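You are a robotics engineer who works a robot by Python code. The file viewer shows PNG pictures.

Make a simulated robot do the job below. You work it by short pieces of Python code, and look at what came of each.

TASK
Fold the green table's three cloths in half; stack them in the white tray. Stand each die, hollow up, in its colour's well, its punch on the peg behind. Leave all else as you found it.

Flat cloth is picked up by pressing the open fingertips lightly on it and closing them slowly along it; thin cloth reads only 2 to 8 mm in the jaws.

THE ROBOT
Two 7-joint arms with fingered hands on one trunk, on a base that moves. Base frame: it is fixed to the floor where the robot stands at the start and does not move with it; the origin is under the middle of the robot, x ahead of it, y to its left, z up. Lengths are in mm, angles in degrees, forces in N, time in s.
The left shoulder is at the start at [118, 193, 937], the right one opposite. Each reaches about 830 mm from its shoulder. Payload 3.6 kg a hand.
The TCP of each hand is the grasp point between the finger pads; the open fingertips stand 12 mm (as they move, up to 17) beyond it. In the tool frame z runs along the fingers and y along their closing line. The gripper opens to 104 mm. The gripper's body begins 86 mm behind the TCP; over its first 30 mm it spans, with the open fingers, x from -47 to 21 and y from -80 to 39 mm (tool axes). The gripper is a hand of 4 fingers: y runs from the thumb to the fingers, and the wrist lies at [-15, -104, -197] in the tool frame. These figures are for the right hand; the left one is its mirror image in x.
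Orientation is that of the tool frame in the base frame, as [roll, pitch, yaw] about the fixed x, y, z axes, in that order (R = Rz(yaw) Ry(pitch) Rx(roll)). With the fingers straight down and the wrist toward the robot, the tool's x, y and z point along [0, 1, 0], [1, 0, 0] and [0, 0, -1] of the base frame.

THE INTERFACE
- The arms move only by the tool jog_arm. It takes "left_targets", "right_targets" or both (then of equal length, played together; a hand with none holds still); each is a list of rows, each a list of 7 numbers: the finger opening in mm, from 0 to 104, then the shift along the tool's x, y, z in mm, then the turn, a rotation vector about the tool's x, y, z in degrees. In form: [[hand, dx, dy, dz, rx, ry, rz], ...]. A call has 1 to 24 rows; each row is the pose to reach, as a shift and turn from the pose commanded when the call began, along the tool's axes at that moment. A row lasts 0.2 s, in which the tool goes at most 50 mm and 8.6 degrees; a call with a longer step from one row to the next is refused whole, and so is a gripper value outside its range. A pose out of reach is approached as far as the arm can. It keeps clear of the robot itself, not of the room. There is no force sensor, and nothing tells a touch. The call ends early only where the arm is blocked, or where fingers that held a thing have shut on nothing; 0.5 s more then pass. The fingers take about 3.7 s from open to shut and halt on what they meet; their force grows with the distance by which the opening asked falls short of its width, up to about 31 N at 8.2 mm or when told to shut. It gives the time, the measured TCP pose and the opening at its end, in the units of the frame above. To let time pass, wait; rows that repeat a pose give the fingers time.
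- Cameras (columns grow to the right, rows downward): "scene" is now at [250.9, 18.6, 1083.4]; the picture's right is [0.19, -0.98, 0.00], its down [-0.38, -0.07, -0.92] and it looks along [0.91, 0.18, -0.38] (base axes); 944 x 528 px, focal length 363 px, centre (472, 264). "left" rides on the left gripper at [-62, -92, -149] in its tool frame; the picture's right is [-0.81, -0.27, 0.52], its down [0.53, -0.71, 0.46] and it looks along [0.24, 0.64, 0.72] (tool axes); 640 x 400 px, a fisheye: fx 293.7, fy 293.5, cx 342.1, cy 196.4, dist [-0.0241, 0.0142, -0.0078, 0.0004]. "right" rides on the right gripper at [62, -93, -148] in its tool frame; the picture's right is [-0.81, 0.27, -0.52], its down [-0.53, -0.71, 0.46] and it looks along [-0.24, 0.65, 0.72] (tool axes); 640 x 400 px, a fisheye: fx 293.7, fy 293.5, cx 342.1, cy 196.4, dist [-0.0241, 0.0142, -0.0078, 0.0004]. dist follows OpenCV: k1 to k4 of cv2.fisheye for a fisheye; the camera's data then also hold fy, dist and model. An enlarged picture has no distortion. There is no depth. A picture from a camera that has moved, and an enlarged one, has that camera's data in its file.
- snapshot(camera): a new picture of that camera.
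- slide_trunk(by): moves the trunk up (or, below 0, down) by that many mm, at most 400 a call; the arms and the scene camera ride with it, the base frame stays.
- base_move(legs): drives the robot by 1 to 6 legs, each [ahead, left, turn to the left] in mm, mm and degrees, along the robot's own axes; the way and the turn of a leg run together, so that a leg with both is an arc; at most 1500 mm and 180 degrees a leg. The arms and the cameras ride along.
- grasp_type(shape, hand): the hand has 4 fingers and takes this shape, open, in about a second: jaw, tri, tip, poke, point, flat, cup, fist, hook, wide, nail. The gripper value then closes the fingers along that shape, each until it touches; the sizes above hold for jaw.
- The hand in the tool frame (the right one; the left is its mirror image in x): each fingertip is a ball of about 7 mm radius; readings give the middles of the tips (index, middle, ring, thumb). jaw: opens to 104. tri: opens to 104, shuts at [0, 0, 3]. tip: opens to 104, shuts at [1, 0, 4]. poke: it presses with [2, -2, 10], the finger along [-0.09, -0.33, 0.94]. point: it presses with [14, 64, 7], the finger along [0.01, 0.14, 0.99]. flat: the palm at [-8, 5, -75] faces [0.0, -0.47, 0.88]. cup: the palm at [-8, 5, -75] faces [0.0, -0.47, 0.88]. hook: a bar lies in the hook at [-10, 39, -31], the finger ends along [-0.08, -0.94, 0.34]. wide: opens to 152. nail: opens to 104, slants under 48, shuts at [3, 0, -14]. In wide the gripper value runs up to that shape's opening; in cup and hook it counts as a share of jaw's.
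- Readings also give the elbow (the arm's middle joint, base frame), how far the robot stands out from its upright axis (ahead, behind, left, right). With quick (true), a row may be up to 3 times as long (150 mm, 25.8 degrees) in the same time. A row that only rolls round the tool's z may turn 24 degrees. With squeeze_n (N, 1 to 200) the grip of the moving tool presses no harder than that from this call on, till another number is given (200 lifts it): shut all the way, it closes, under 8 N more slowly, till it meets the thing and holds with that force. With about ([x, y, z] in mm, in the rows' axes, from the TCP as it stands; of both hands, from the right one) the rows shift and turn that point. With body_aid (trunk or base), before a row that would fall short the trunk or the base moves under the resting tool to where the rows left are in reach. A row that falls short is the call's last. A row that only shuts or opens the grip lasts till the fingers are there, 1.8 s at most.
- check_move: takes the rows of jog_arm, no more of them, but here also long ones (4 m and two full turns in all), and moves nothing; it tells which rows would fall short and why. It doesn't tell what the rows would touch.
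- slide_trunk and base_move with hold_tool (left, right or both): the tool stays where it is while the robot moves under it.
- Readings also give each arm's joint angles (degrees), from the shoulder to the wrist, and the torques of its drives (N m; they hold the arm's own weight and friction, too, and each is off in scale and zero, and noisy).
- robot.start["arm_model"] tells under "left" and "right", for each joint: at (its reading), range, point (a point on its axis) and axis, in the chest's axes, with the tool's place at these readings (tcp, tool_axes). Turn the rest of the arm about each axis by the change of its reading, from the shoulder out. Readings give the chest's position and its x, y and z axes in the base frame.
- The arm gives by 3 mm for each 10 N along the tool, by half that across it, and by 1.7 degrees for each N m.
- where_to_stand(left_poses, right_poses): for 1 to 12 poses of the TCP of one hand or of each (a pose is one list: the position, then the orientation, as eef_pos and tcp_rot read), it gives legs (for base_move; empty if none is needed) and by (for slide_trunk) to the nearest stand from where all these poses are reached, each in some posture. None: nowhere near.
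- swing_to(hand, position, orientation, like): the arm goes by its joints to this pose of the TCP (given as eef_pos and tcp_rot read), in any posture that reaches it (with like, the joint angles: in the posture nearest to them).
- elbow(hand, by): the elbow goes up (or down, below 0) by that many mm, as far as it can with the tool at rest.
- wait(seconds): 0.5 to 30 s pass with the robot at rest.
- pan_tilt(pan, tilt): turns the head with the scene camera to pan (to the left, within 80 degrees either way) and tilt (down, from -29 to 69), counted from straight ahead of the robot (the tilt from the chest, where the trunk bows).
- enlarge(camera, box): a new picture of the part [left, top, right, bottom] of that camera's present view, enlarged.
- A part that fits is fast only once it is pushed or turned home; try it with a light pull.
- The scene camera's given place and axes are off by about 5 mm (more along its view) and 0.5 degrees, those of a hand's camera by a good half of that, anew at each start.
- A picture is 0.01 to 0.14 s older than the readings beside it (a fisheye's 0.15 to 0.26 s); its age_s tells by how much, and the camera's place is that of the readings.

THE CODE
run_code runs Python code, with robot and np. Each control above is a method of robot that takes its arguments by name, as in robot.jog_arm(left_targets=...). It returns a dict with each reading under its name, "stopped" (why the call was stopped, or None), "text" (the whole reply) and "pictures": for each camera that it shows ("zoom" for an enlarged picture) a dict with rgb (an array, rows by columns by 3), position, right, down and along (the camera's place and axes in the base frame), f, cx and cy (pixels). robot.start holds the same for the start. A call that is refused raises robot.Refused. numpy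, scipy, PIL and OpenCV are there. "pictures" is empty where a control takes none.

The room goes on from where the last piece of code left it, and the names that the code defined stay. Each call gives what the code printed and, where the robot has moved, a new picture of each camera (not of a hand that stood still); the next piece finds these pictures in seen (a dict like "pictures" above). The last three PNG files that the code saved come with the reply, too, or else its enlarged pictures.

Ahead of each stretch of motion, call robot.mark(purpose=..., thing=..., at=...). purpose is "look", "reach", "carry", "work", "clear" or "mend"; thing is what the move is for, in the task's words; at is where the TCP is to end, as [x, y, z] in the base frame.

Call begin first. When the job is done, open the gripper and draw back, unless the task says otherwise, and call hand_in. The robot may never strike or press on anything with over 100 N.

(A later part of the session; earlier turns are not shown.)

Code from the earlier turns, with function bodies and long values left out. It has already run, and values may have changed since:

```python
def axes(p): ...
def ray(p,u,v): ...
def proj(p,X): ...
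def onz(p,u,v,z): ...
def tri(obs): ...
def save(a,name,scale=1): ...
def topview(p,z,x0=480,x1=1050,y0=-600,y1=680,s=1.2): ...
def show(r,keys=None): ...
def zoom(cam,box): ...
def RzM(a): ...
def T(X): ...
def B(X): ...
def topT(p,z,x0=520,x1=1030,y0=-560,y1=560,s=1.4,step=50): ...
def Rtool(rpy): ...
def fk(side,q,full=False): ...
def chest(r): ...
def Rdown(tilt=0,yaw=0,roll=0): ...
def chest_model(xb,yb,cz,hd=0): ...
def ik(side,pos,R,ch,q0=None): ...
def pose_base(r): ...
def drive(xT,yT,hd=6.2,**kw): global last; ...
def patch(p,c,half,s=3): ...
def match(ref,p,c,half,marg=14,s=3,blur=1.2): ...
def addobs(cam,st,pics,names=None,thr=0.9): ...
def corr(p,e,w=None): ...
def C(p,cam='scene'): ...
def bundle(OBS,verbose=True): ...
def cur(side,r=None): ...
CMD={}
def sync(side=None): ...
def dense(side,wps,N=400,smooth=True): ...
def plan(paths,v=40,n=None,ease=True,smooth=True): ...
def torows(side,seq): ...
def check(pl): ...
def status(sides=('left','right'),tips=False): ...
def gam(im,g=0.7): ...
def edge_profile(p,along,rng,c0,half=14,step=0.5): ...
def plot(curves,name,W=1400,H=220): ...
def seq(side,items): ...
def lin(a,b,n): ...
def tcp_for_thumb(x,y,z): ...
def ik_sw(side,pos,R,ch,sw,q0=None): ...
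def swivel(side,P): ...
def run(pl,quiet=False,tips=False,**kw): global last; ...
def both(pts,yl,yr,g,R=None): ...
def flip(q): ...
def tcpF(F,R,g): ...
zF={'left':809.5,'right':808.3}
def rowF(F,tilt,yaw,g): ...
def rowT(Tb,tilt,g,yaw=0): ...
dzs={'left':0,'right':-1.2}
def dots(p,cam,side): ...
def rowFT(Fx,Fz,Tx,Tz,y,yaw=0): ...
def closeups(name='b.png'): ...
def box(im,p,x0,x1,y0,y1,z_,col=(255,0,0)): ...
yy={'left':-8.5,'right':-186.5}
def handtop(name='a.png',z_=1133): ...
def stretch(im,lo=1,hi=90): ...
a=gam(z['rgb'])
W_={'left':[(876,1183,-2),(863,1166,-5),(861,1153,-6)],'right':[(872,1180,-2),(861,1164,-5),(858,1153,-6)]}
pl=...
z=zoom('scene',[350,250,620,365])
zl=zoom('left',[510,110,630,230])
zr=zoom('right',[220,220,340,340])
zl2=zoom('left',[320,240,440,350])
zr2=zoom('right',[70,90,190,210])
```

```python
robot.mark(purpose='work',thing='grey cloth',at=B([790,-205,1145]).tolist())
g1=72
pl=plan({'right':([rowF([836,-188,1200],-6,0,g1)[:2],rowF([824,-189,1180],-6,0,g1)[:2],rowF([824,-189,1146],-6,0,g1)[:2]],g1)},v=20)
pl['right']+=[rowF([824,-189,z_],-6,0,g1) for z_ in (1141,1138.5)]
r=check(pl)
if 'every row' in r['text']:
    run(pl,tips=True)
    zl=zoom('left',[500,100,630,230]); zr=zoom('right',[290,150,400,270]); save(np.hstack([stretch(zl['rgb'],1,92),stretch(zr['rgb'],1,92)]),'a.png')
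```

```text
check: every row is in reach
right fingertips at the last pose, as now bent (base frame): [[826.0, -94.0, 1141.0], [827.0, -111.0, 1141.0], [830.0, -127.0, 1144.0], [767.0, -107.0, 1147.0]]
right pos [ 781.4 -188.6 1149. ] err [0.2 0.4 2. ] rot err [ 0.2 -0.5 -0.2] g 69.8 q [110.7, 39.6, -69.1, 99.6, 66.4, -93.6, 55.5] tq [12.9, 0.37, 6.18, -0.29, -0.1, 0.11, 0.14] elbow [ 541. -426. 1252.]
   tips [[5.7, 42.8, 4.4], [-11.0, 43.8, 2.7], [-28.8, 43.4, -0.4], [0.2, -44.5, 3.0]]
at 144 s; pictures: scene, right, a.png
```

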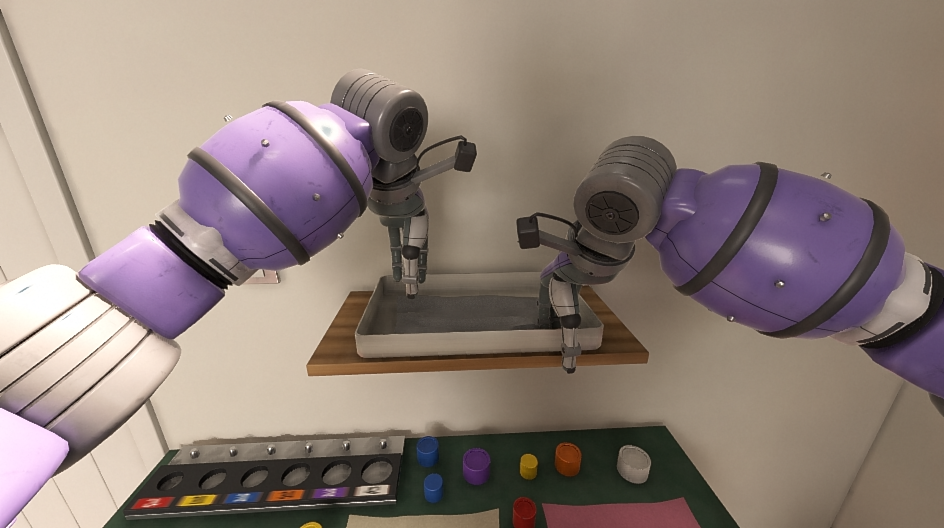

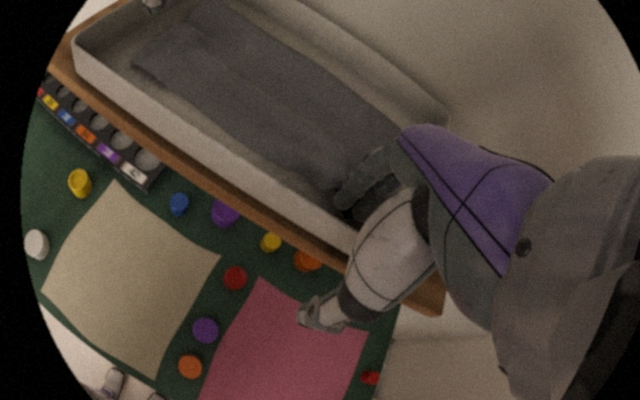

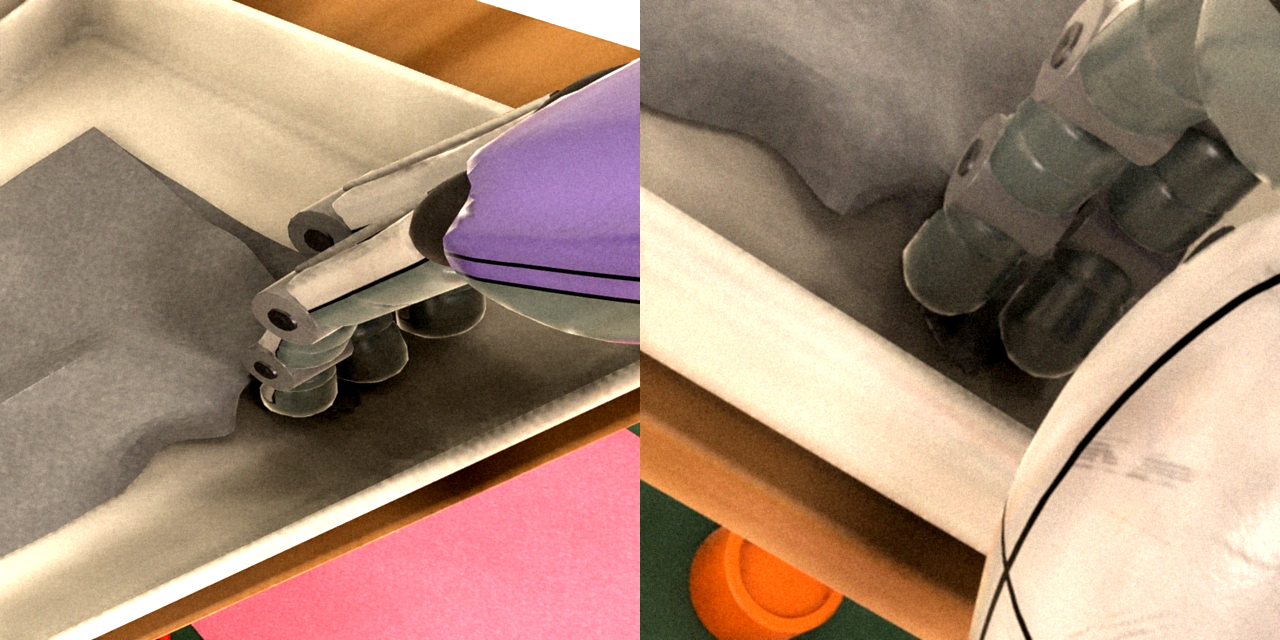

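```python
q=[rowF([824+5*f,-189-19*f,1138.8],-6,0,g1) for f in np.linspace(0,1,6)[1:]]
q+=[q[-1]]+[rowF([829,-207,z_],-6,0,g1) for z_ in (1150,1175,1200)]
run({'right':q},tips=True); handtop()
zl=zoom('left',[510,110,630,230]); zr=zoom('right',[260,170,390,300]); save(np.hstack([stretch(zl['rgb'],1,92),stretch(zr['rgb'],1,92)]),'b.png')
```

```text
right pos [ 786.2 -205.9 1209.3] err [0.  1.1 0.8] rot err [ 0.2 -0.  -0.1] g 70.6 q [116.4, 38.2, -65.5, 92.6, 70.5, -98.7, 49.3] tq [15.38, -0.58, 7.3, -0.67, -0.34, 0.28, 0.1] elbow [ 543. -420. 1280.]
   tips [[5.7, 42.8, 4.4], [-10.5, 43.9, 3.5], [-28.8, 43.4, -0.4], [0.2, -44.5, 3.0]]
at 147 s; pictures: scene, right, a.png, b.png
```

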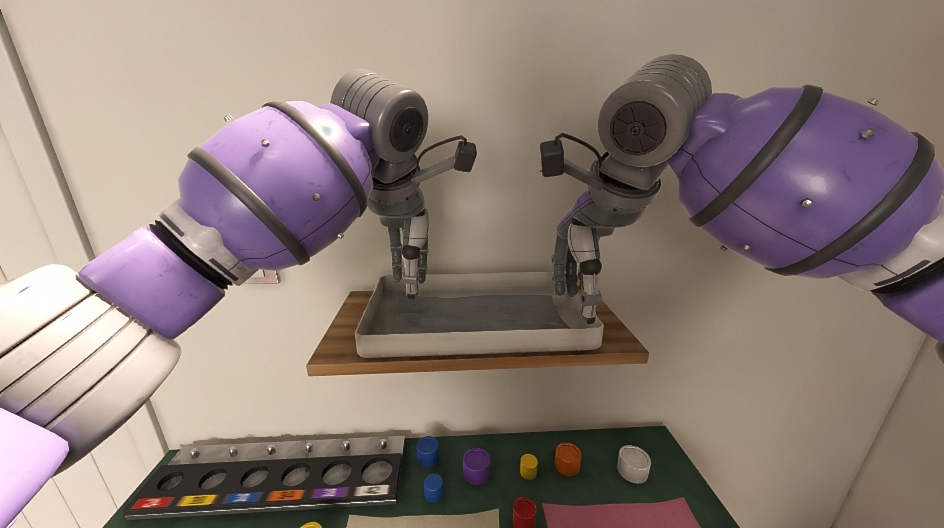

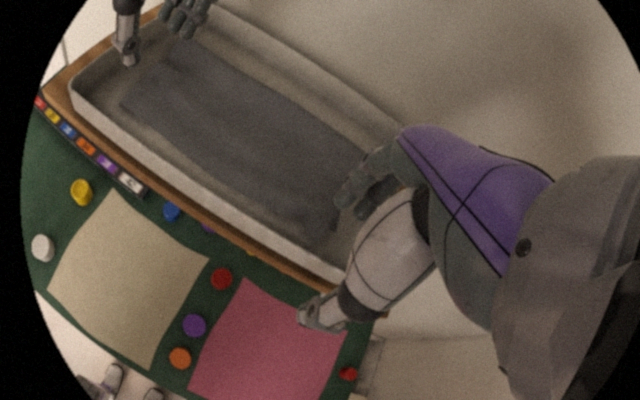

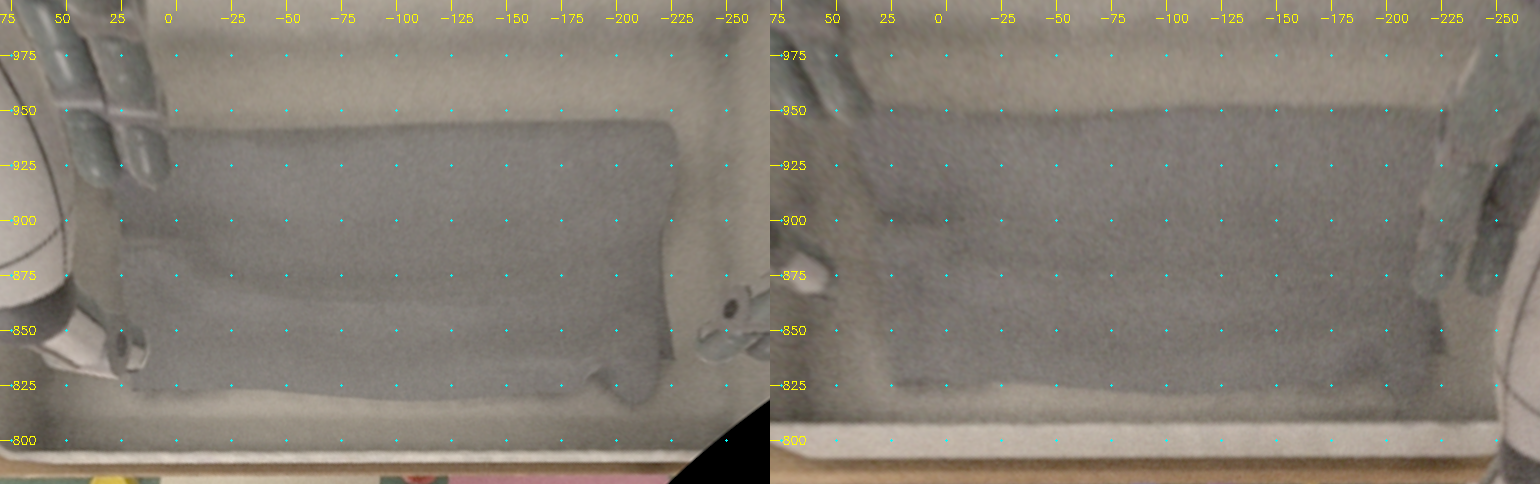

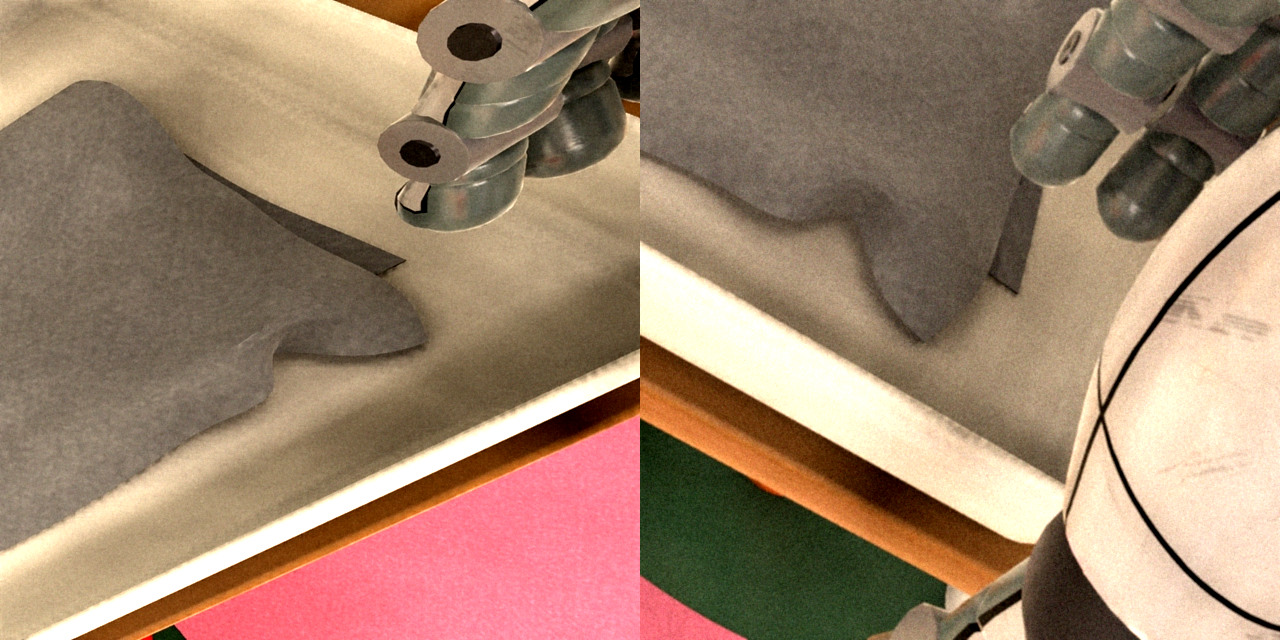

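```python
robot.mark(purpose='reach',thing='beige cloth',at=B([578,3,803]).tolist())
drive(100,-20); last=robot.pan_tilt(pan=0,tilt=52); sync()
z=zoom('scene',[330,190,600,345])
save(topT(C(z),801,520,860,-200,200,s=2.3,step=25),'a.png')
```

```text
base [100.58 -18.57] 7.0 None
at 150 s; pictures: scene, right, left, a.png
```

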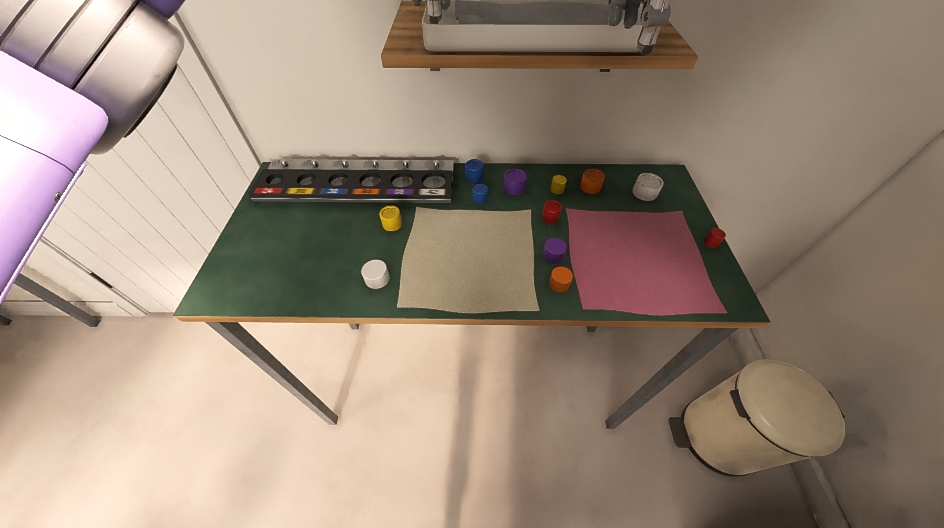

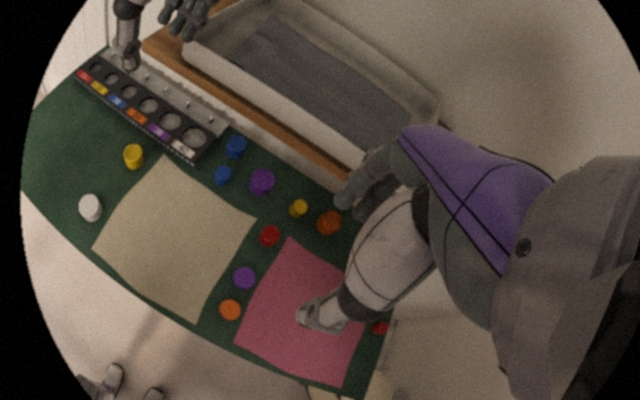

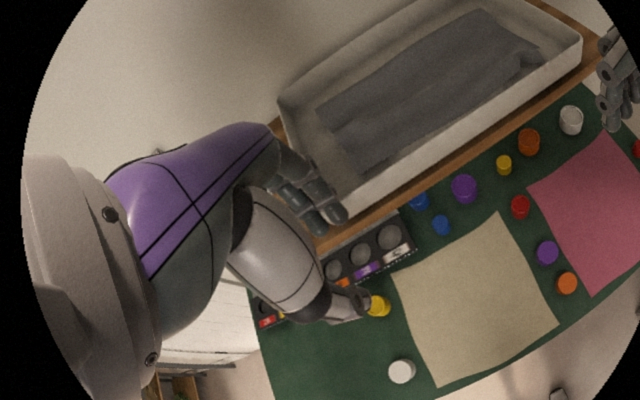

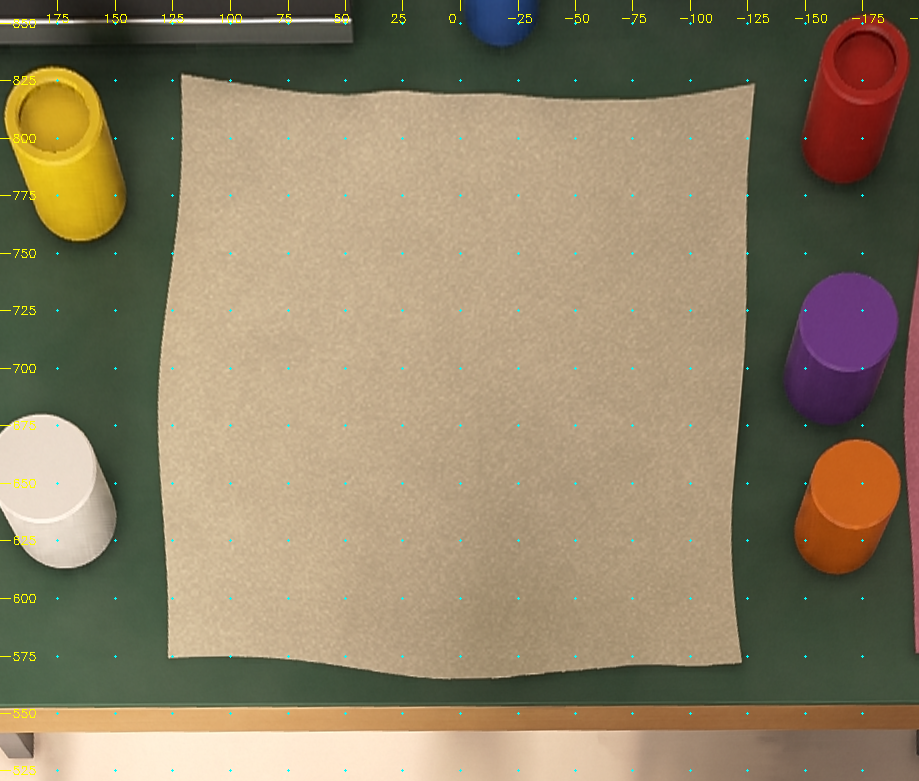

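```python
def approach_edge(yy,F0):
    paths={}
    for s_ in yy:
        e=rowFT(F0[s_],zF[s_]+12,541,790+dzs[s_]+14.5,yy[s_]); p0=CMD[s_][0]
        mid=np.array([min(p0[0],e[0][0]+45),0.3*p0[1]+0.7*yy[s_],1040])
        paths[s_]=([(mid,Rdown(8)),(e[0],e[1])],e[2])
    pl=plan(paths,v=42)
    for s_ in yy:
        pl[s_]+=[rowFT(F0[s_],zF[s_]+dz,tx,790+dzs[s_]+dz+2.5,yy[s_]) for dz,tx in((4,542),(-0.5,543.5),(-2.5,544))]
    return pl
def feed(yy,F0,a,b,n):
    """fingers go from a to b (mm from where they were set, or absolute when >300)"""
    pl={}
    for s_ in yy:
        x0=F0[s_]-a if a<300 else a; x1=F0[s_]-b if b<300 else b
        xs=np.linspace(x0,x1,n+1)[1:]
        pl[s_]=[rowFT(x,zF[s_]-np.interp(x,[561.5,568],[1.5,2.5]),544,np.interp(x,[561.5,564.5,568,572,576],[797.5,795,792.5,790.5,790])+dzs[s_],yy[s_]) for x in xs]
    return pl
yy={'left':97,'right':-91}; F0={'left':609,'right':606}
pl=approach_edge(yy,F0); r=check(pl)
if 'every row' in r['text'] and run(pl,tips=True):
    robot.mark(purpose='work',thing='beige cloth',at=B([552,3,808]).tolist())
    run(feed(yy,F0,0,28,7),tips=True); closeups()
```

```text
check: every row is in reach
left fingertips at the last pose, as now bent (base frame): [[593.0, 155.0, 806.0], [591.0, 172.0, 806.0], [588.0, 189.0, 810.0], [534.0, 155.0, 791.0]]
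right fingertips at the last pose, as now bent (base frame): [[622.0, -18.0, 809.0], [624.0, -35.0, 809.0], [625.0, -52.0, 813.0], [540.0, -33.0, 786.0]]
left pos [576.1  96.9 803.8] err [ 0.6 -0.1  1.9] rot err [ 0.1 -0.3 -0.1] g 53.1 q [55.9, 41.8, -78.6, 110.1, -10.6, -65.9, 85.0] tq [8.89, 1.02, 3.89, 4.35, -0.27, 0.06, 0.09] elbow [ 298.  363. 1039.]
   tips [[-6.2, 34.0, 4.3], [10.6, 32.7, 2.9], [28.7, 34.2, 0.1], [-0.1, -34.1, 2.0]]
right pos [574.  -90.5 802.4] err [-0.   0.5  1.7] rot err [ 0.1 -0.1  0.1] g 49.9 q [68.5, 36.7, -95.5, 108.8, -9.1, -73.4, 97.6] tq [9.34, 2.54, 4.68, 2.66, -0.28, -0.19, 0.12] elbow [ 355. -372. 1060.]
   tips [[5.9, 31.0, 3.7], [-10.5, 33.3, 4.2], [-27.9, 33.1, 0.0], [-0.1, -32.8, 3.3]]
left pos [561.3  96.1 802.7] err [ 0.3 -0.9  1.1] rot err [-0.2 -0.1 -0.2] g 34.6 q [48.9, 42.2, -79.6, 110.7, -30.3, -66.2, 93.8] tq [8.08, 1.8, 3.09, 5.25, -0.21, 0.0, 0.02] elbow [ 271.  365. 1024.]
   tips [[-5.6, 25.1, 3.9], [10.8, 24.1, 4.3], [27.7, 21.5, 0.8], [0.0, -22.1, 1.5]]
right pos [559.2 -90.4 802.5] err [-0.1  0.6  2.1] rot err [ 0.1 -0.3  0.1] g 19.8 q [63.0, 36.2, -99.4, 108.8, -28.8, -78.5, 105.6] tq [8.08, 2.29, 4.27, 2.26, -0.18, 0.14, 0.08] elbow [ 336. -369. 1040.]
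   tips [[6.0, 15.0, 4.8], [-11.2, 17.3, 3.5], [-27.1, 13.8, 0.7], [0.5, -12.7, 2.5]]
at 156 s; pictures: scene, right, left, b.png
```

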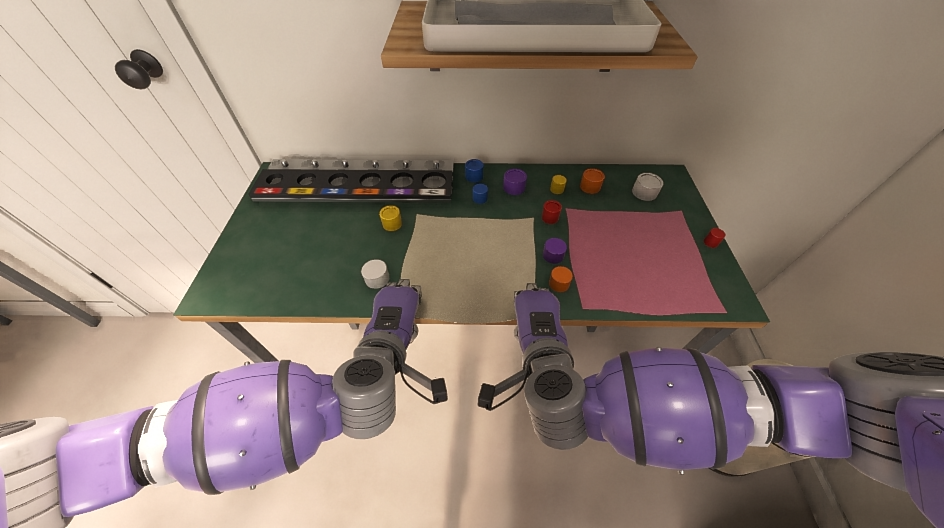

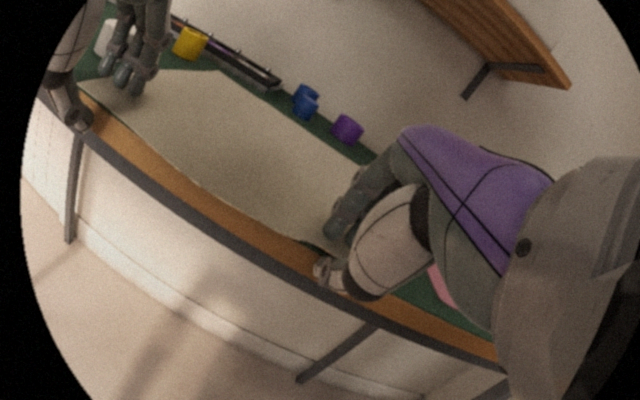

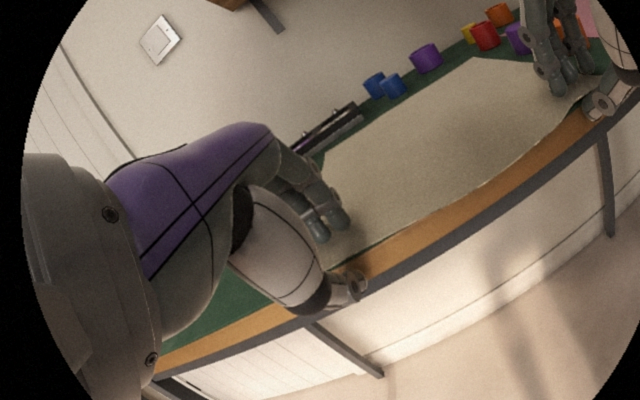

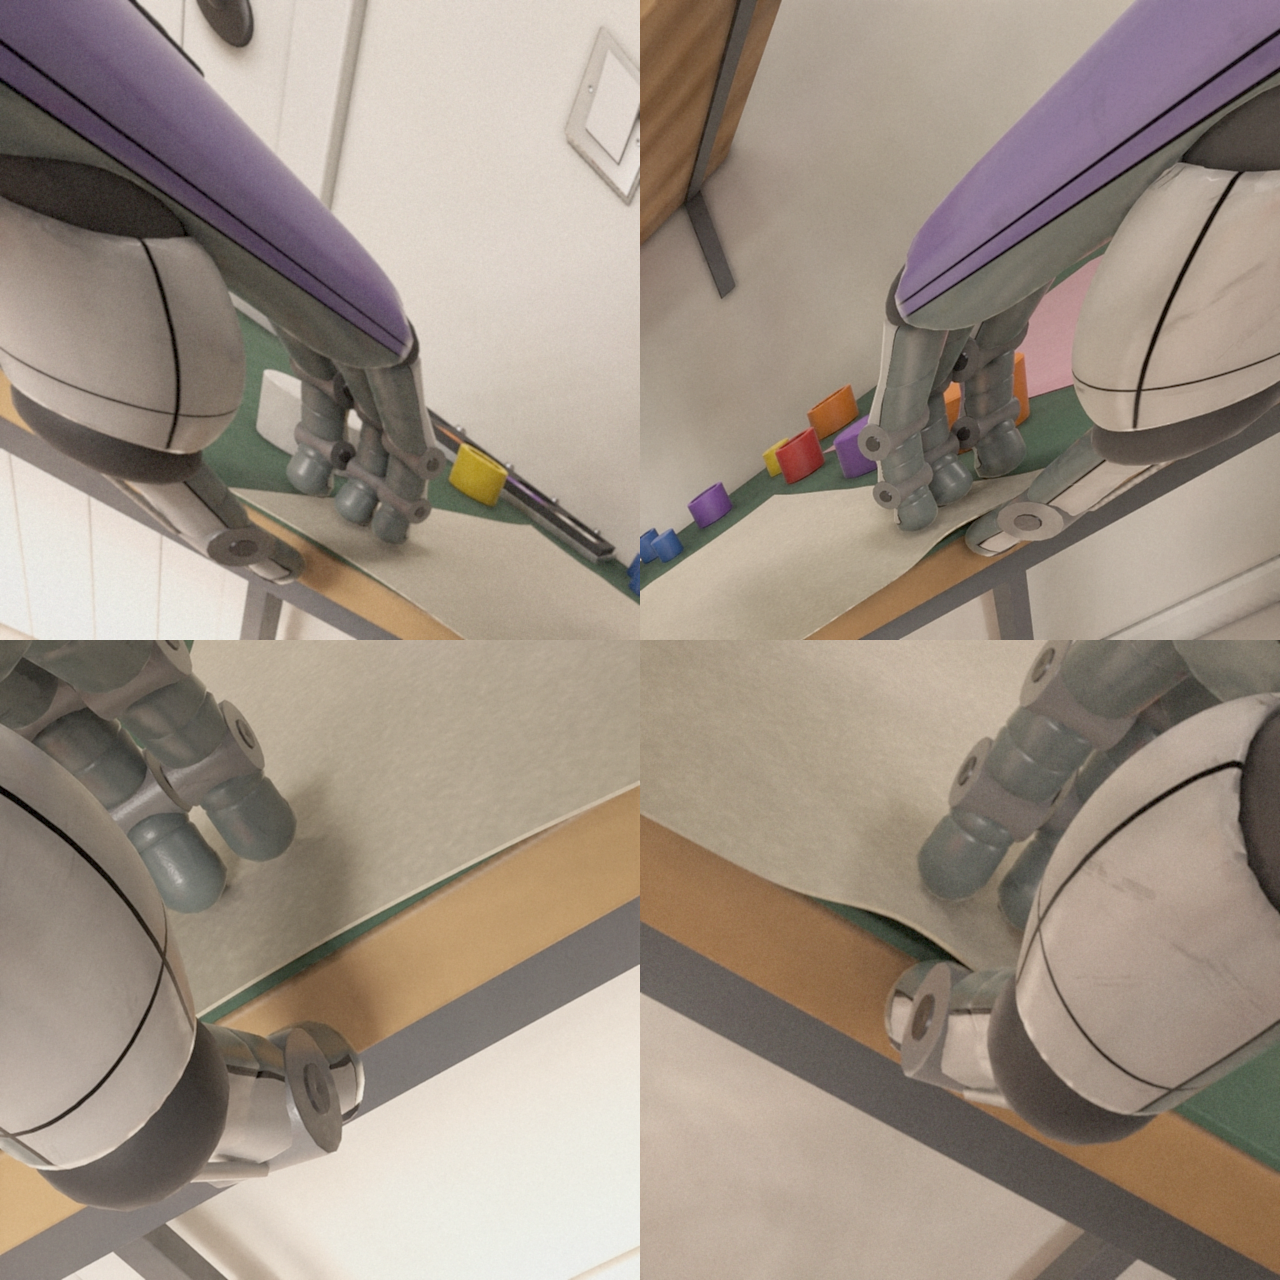

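```python
pl={'left':feed({'left':97},{'left':581},0,561.5,5)['left'],'right':feed({'right':-91},{'right':578},0,561.5,4)['right']}
pl['right']=[tuple(CMD['right'])]+pl['right']
print([[round(q[2],1) for q in pl[s_]] for s_ in pl])
run(pl,tips=True); closeups()
```

```text
[[np.float64(22.2), np.float64(18.6), np.float64(14.5), np.float64(10.0), np.float64(5.4)], [np.float64(23.0), np.float64(19.2), np.float64(15.0), np.float64(10.3), np.float64(5.4)]]
left pos [551.   96.4 806.3] err [ 0.2 -0.6  0.6] rot err [ 0.1 -0.1 -0.2] g 8.5 q [45.6, 42.2, -81.6, 110.1, -43.7, -68.3, 100.2] tq [7.92, 1.86, 3.84, 5.5, -0.86, -0.16, 0.05] elbow [ 258.  364. 1016.]
   tips [[-5.7, 9.4, 3.4], [11.4, 11.9, 3.5], [27.5, 9.2, 0.3], [-1.4, -9.6, 2.4]]
right pos [551.4 -91.1 804.8] err [ 0.6 -0.1  0.3] rot err [ 0.2 -0.   0.2] g 9.4 q [60.5, 36.0, -100.8, 108.2, -37.3, -81.2, 108.3] tq [8.75, 1.69, 4.37, 3.63, -0.46, -0.17, 0.09] elbow [ 327. -368. 1031.]
   tips [[6.1, 9.1, 3.0], [-11.6, 10.8, 2.9], [-27.0, 10.1, -0.2], [1.1, -7.8, 1.7]]
at 157 s; pictures: scene, right, left, b.png
```

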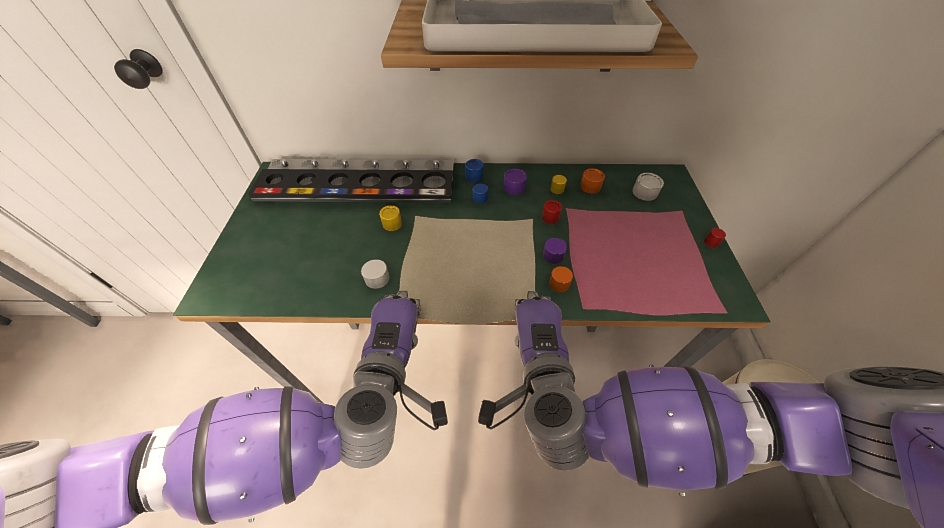

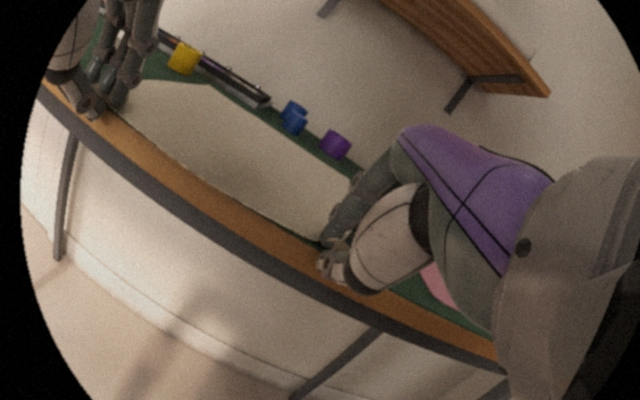

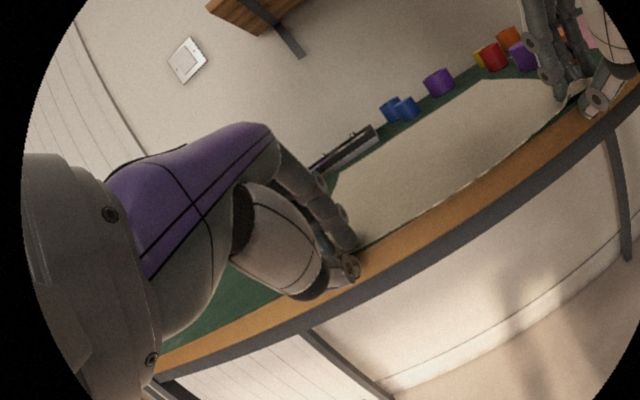

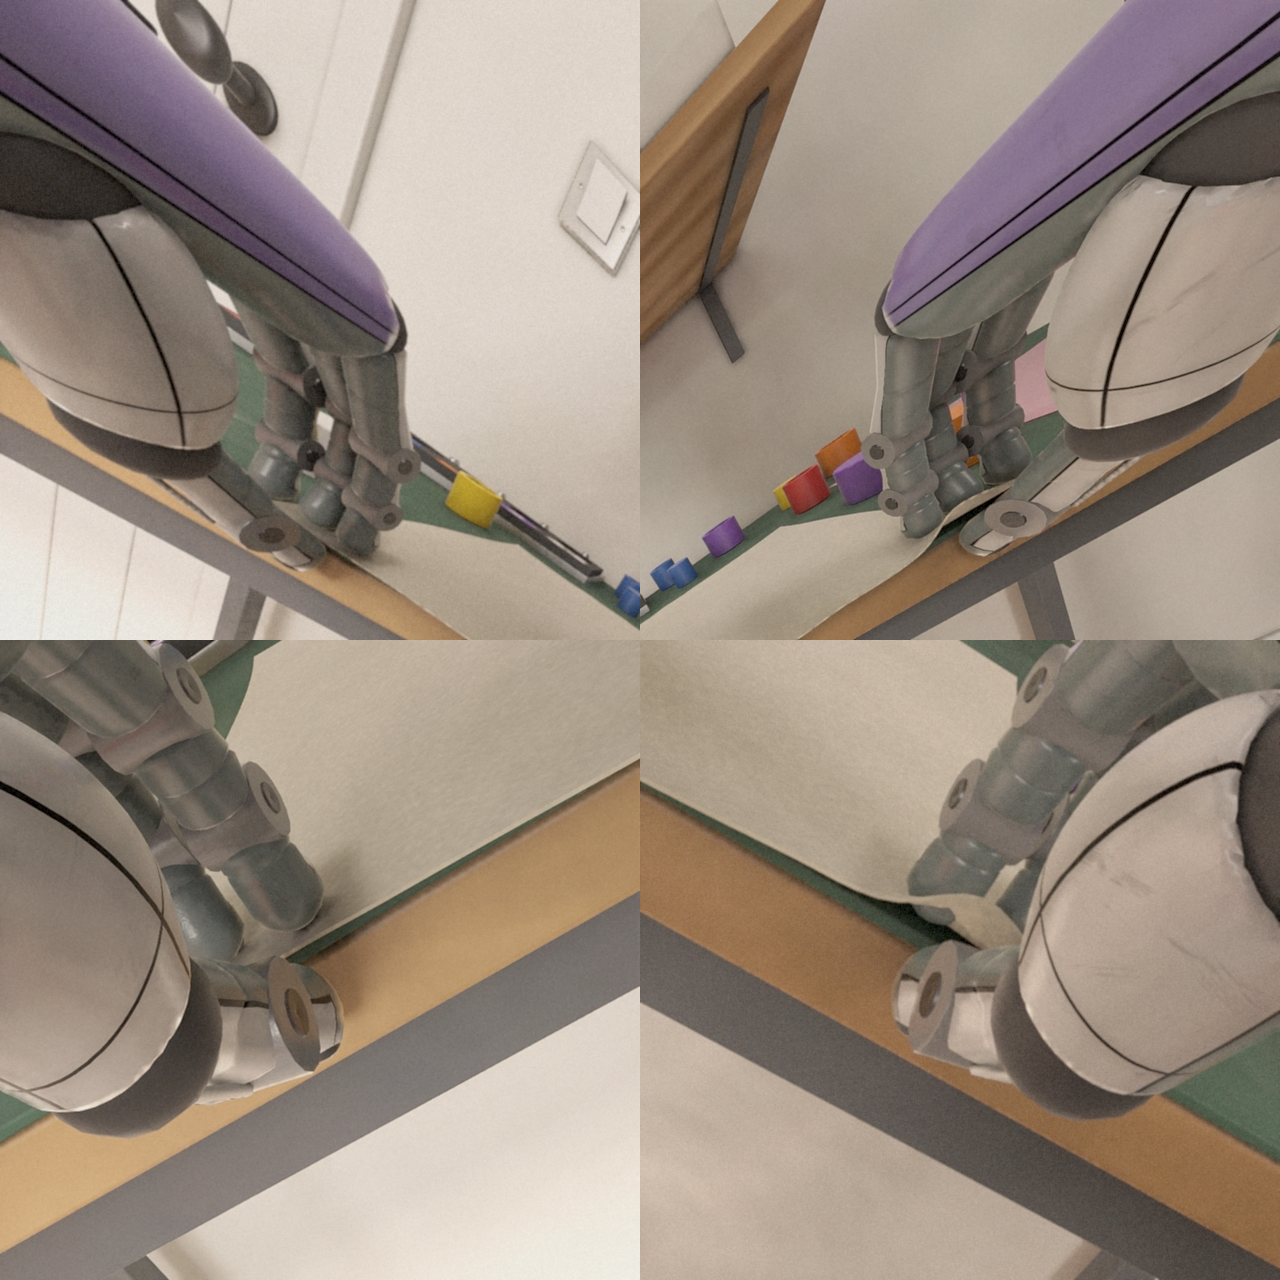

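```python
robot.mark(purpose='mend',thing='beige cloth',at=B([570,3,800]).tolist())
pl={}
for s_ in yy:
    d=dzs[s_]; zf=zF[s_]; y=yy[s_]
    q=[rowFT(563,zf+9,541,805+d,y)]
    q+=[rowFT(x,zf+10,541,tz+d,y) for x,tz in[(570,805),(577,804),(584,803),(591,802),(598,801),(605,800),(611,799)]]
    q+=[rowFT(612,zf+3,542,792+d,y),rowFT(612,zf-1.5,543.5,788+d,y),rowFT(612,zf-4,543.5,785.5+d,y)]
    q+=[rowFT(x,zf-4,543.5,785.5+d,y) for x in np.linspace(612,588,7)[1:]]
    pl[s_]=q
run(pl,tips=True); closeups()
```

```text
left pos [565.7  96.  801.7] err [ 1.4 -1.   3. ] rot err [-0.3 -0.6 -0.1] g 31.0 q [48.9, 41.8, -79.0, 109.9, -29.8, -65.4, 93.6] tq [7.07, 1.79, 2.3, 4.68, 0.34, 0.02, -0.07] elbow [ 273.  363. 1023.]
   tips [[-6.0, 23.0, 4.3], [10.8, 25.2, 4.5], [27.7, 18.9, -0.1], [0.0, -19.0, 1.8]]
right pos [565.9 -90.5 800.2] err [1.7 0.5 2.7] rot err [ 0.3 -0.3 -0.1] g 32.9 q [63.9, 36.2, -98.0, 108.1, -24.7, -76.6, 104.1] tq [7.28, 1.54, 3.41, 2.61, 0.38, 0.03, 0.05] elbow [ 340. -369. 1043.]
   tips [[5.9, 21.9, 4.5], [-11.1, 26.9, 4.0], [-27.7, 18.7, 0.0], [0.8, -20.1, 1.6]]
at 161 s; pictures: scene, right, left, b.png
```

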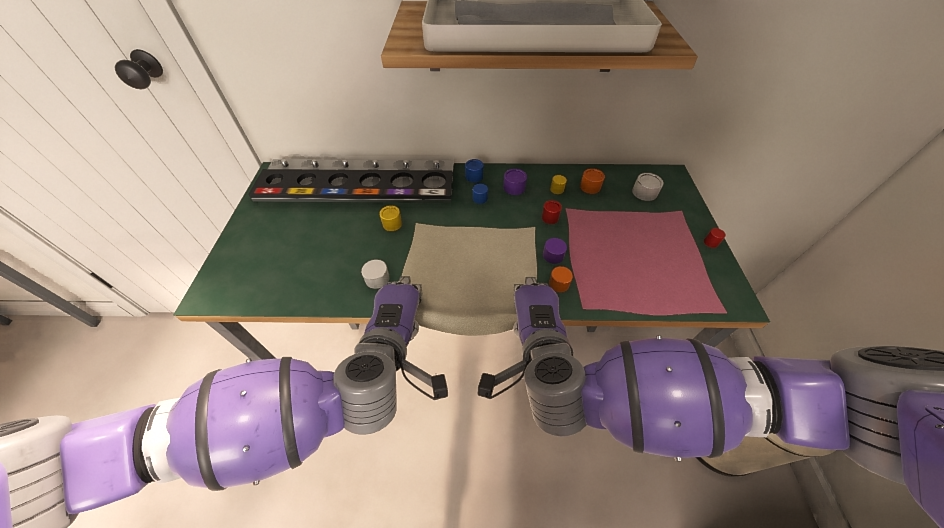

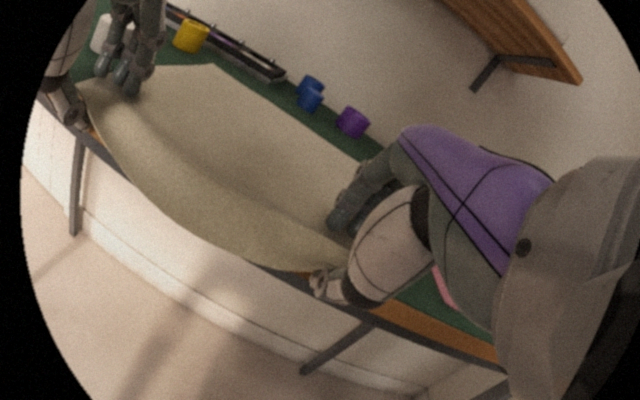

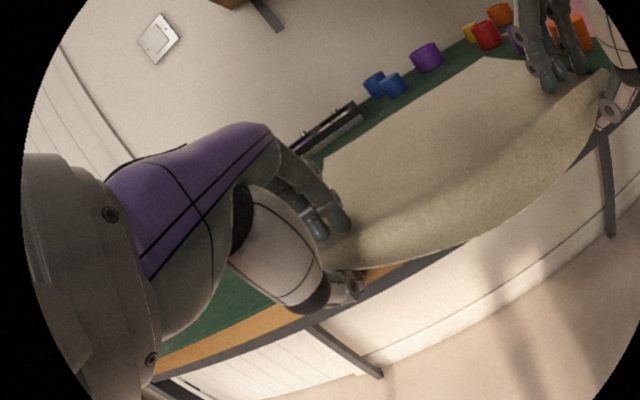

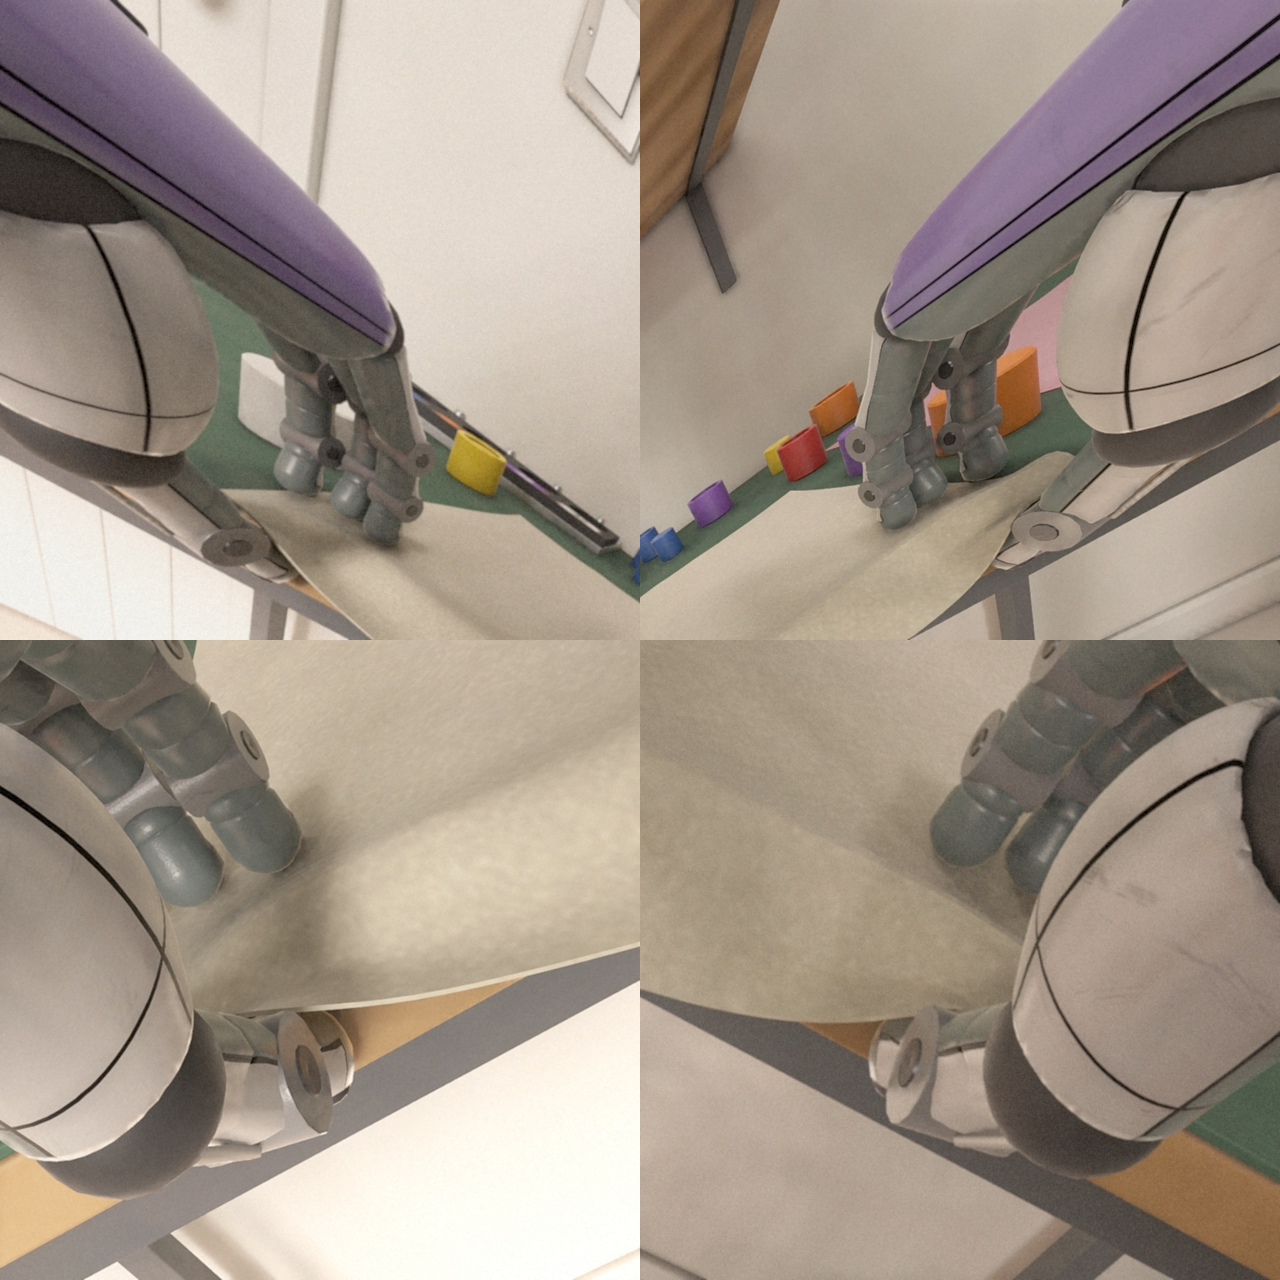

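```python
robot.mark(purpose='work',thing='beige cloth',at=B([551,3,815]).tolist())
def close_edge(yy):
    pl={}
    for s_ in yy:
        d=dzs[s_]; zf=zF[s_]; y=yy[s_]
        q=[rowFT(fx,zf+fz,tx,tz+d,y) for fx,fz,tx,tz in[(587,7,543.5,795),(583,13,543.5,802),(578,13,543.5,804),(573,12,543.5,805),(568,10,543.5,806),(563.5,8.5,543.5,807),(560,7.5,543.5,808)]]
        q+=[(q[-1][0]+[0,0,1],q[-1][1],0),(q[-1][0]+[0,0,1],q[-1][1],0)]
        pl[s_]=q
    return pl
pl=close_edge(yy); print([round(q[2],1) for q in pl['left']])
run(pl,tips=True); closeups()
```

```text
[np.float64(33.5), np.float64(29.5), np.float64(24.1), np.float64(18.8), np.float64(13.0), np.float64(7.8), np.float64(3.8), 0, 0]
left pos [550.8  96.7 816.9] err [ 0.9 -0.3  0.4] rot err [-0.2 -0.  -0.2] g 1.3 q [46.5, 43.3, -80.6, 113.2, -39.0, -68.7, 97.0] tq [8.56, 1.59, 3.98, 5.61, -0.94, -0.19, 0.05] elbow [ 260.  369. 1022.]
   tips [[-4.9, 6.6, 3.4], [9.9, 5.1, 2.6], [27.0, 2.4, 0.0], [-0.6, -0.4, 0.2]]
right pos [550.1 -90.9 815.1] err [ 0.2  0.1 -0.2] rot err [-0.   0.3  0. ] g 0.0 q [61.2, 37.0, -99.1, 111.5, -33.3, -81.4, 105.1] tq [9.38, 1.89, 4.93, 3.45, -0.86, -0.3, 0.1] elbow [ 329. -374. 1036.]
   tips [[7.1, 7.5, 3.8], [-9.4, 0.3, 3.1], [-27.6, -0.8, 0.9], [1.2, -0.7, 0.8]]
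at 165 s; pictures: scene, right, left, b.png
```

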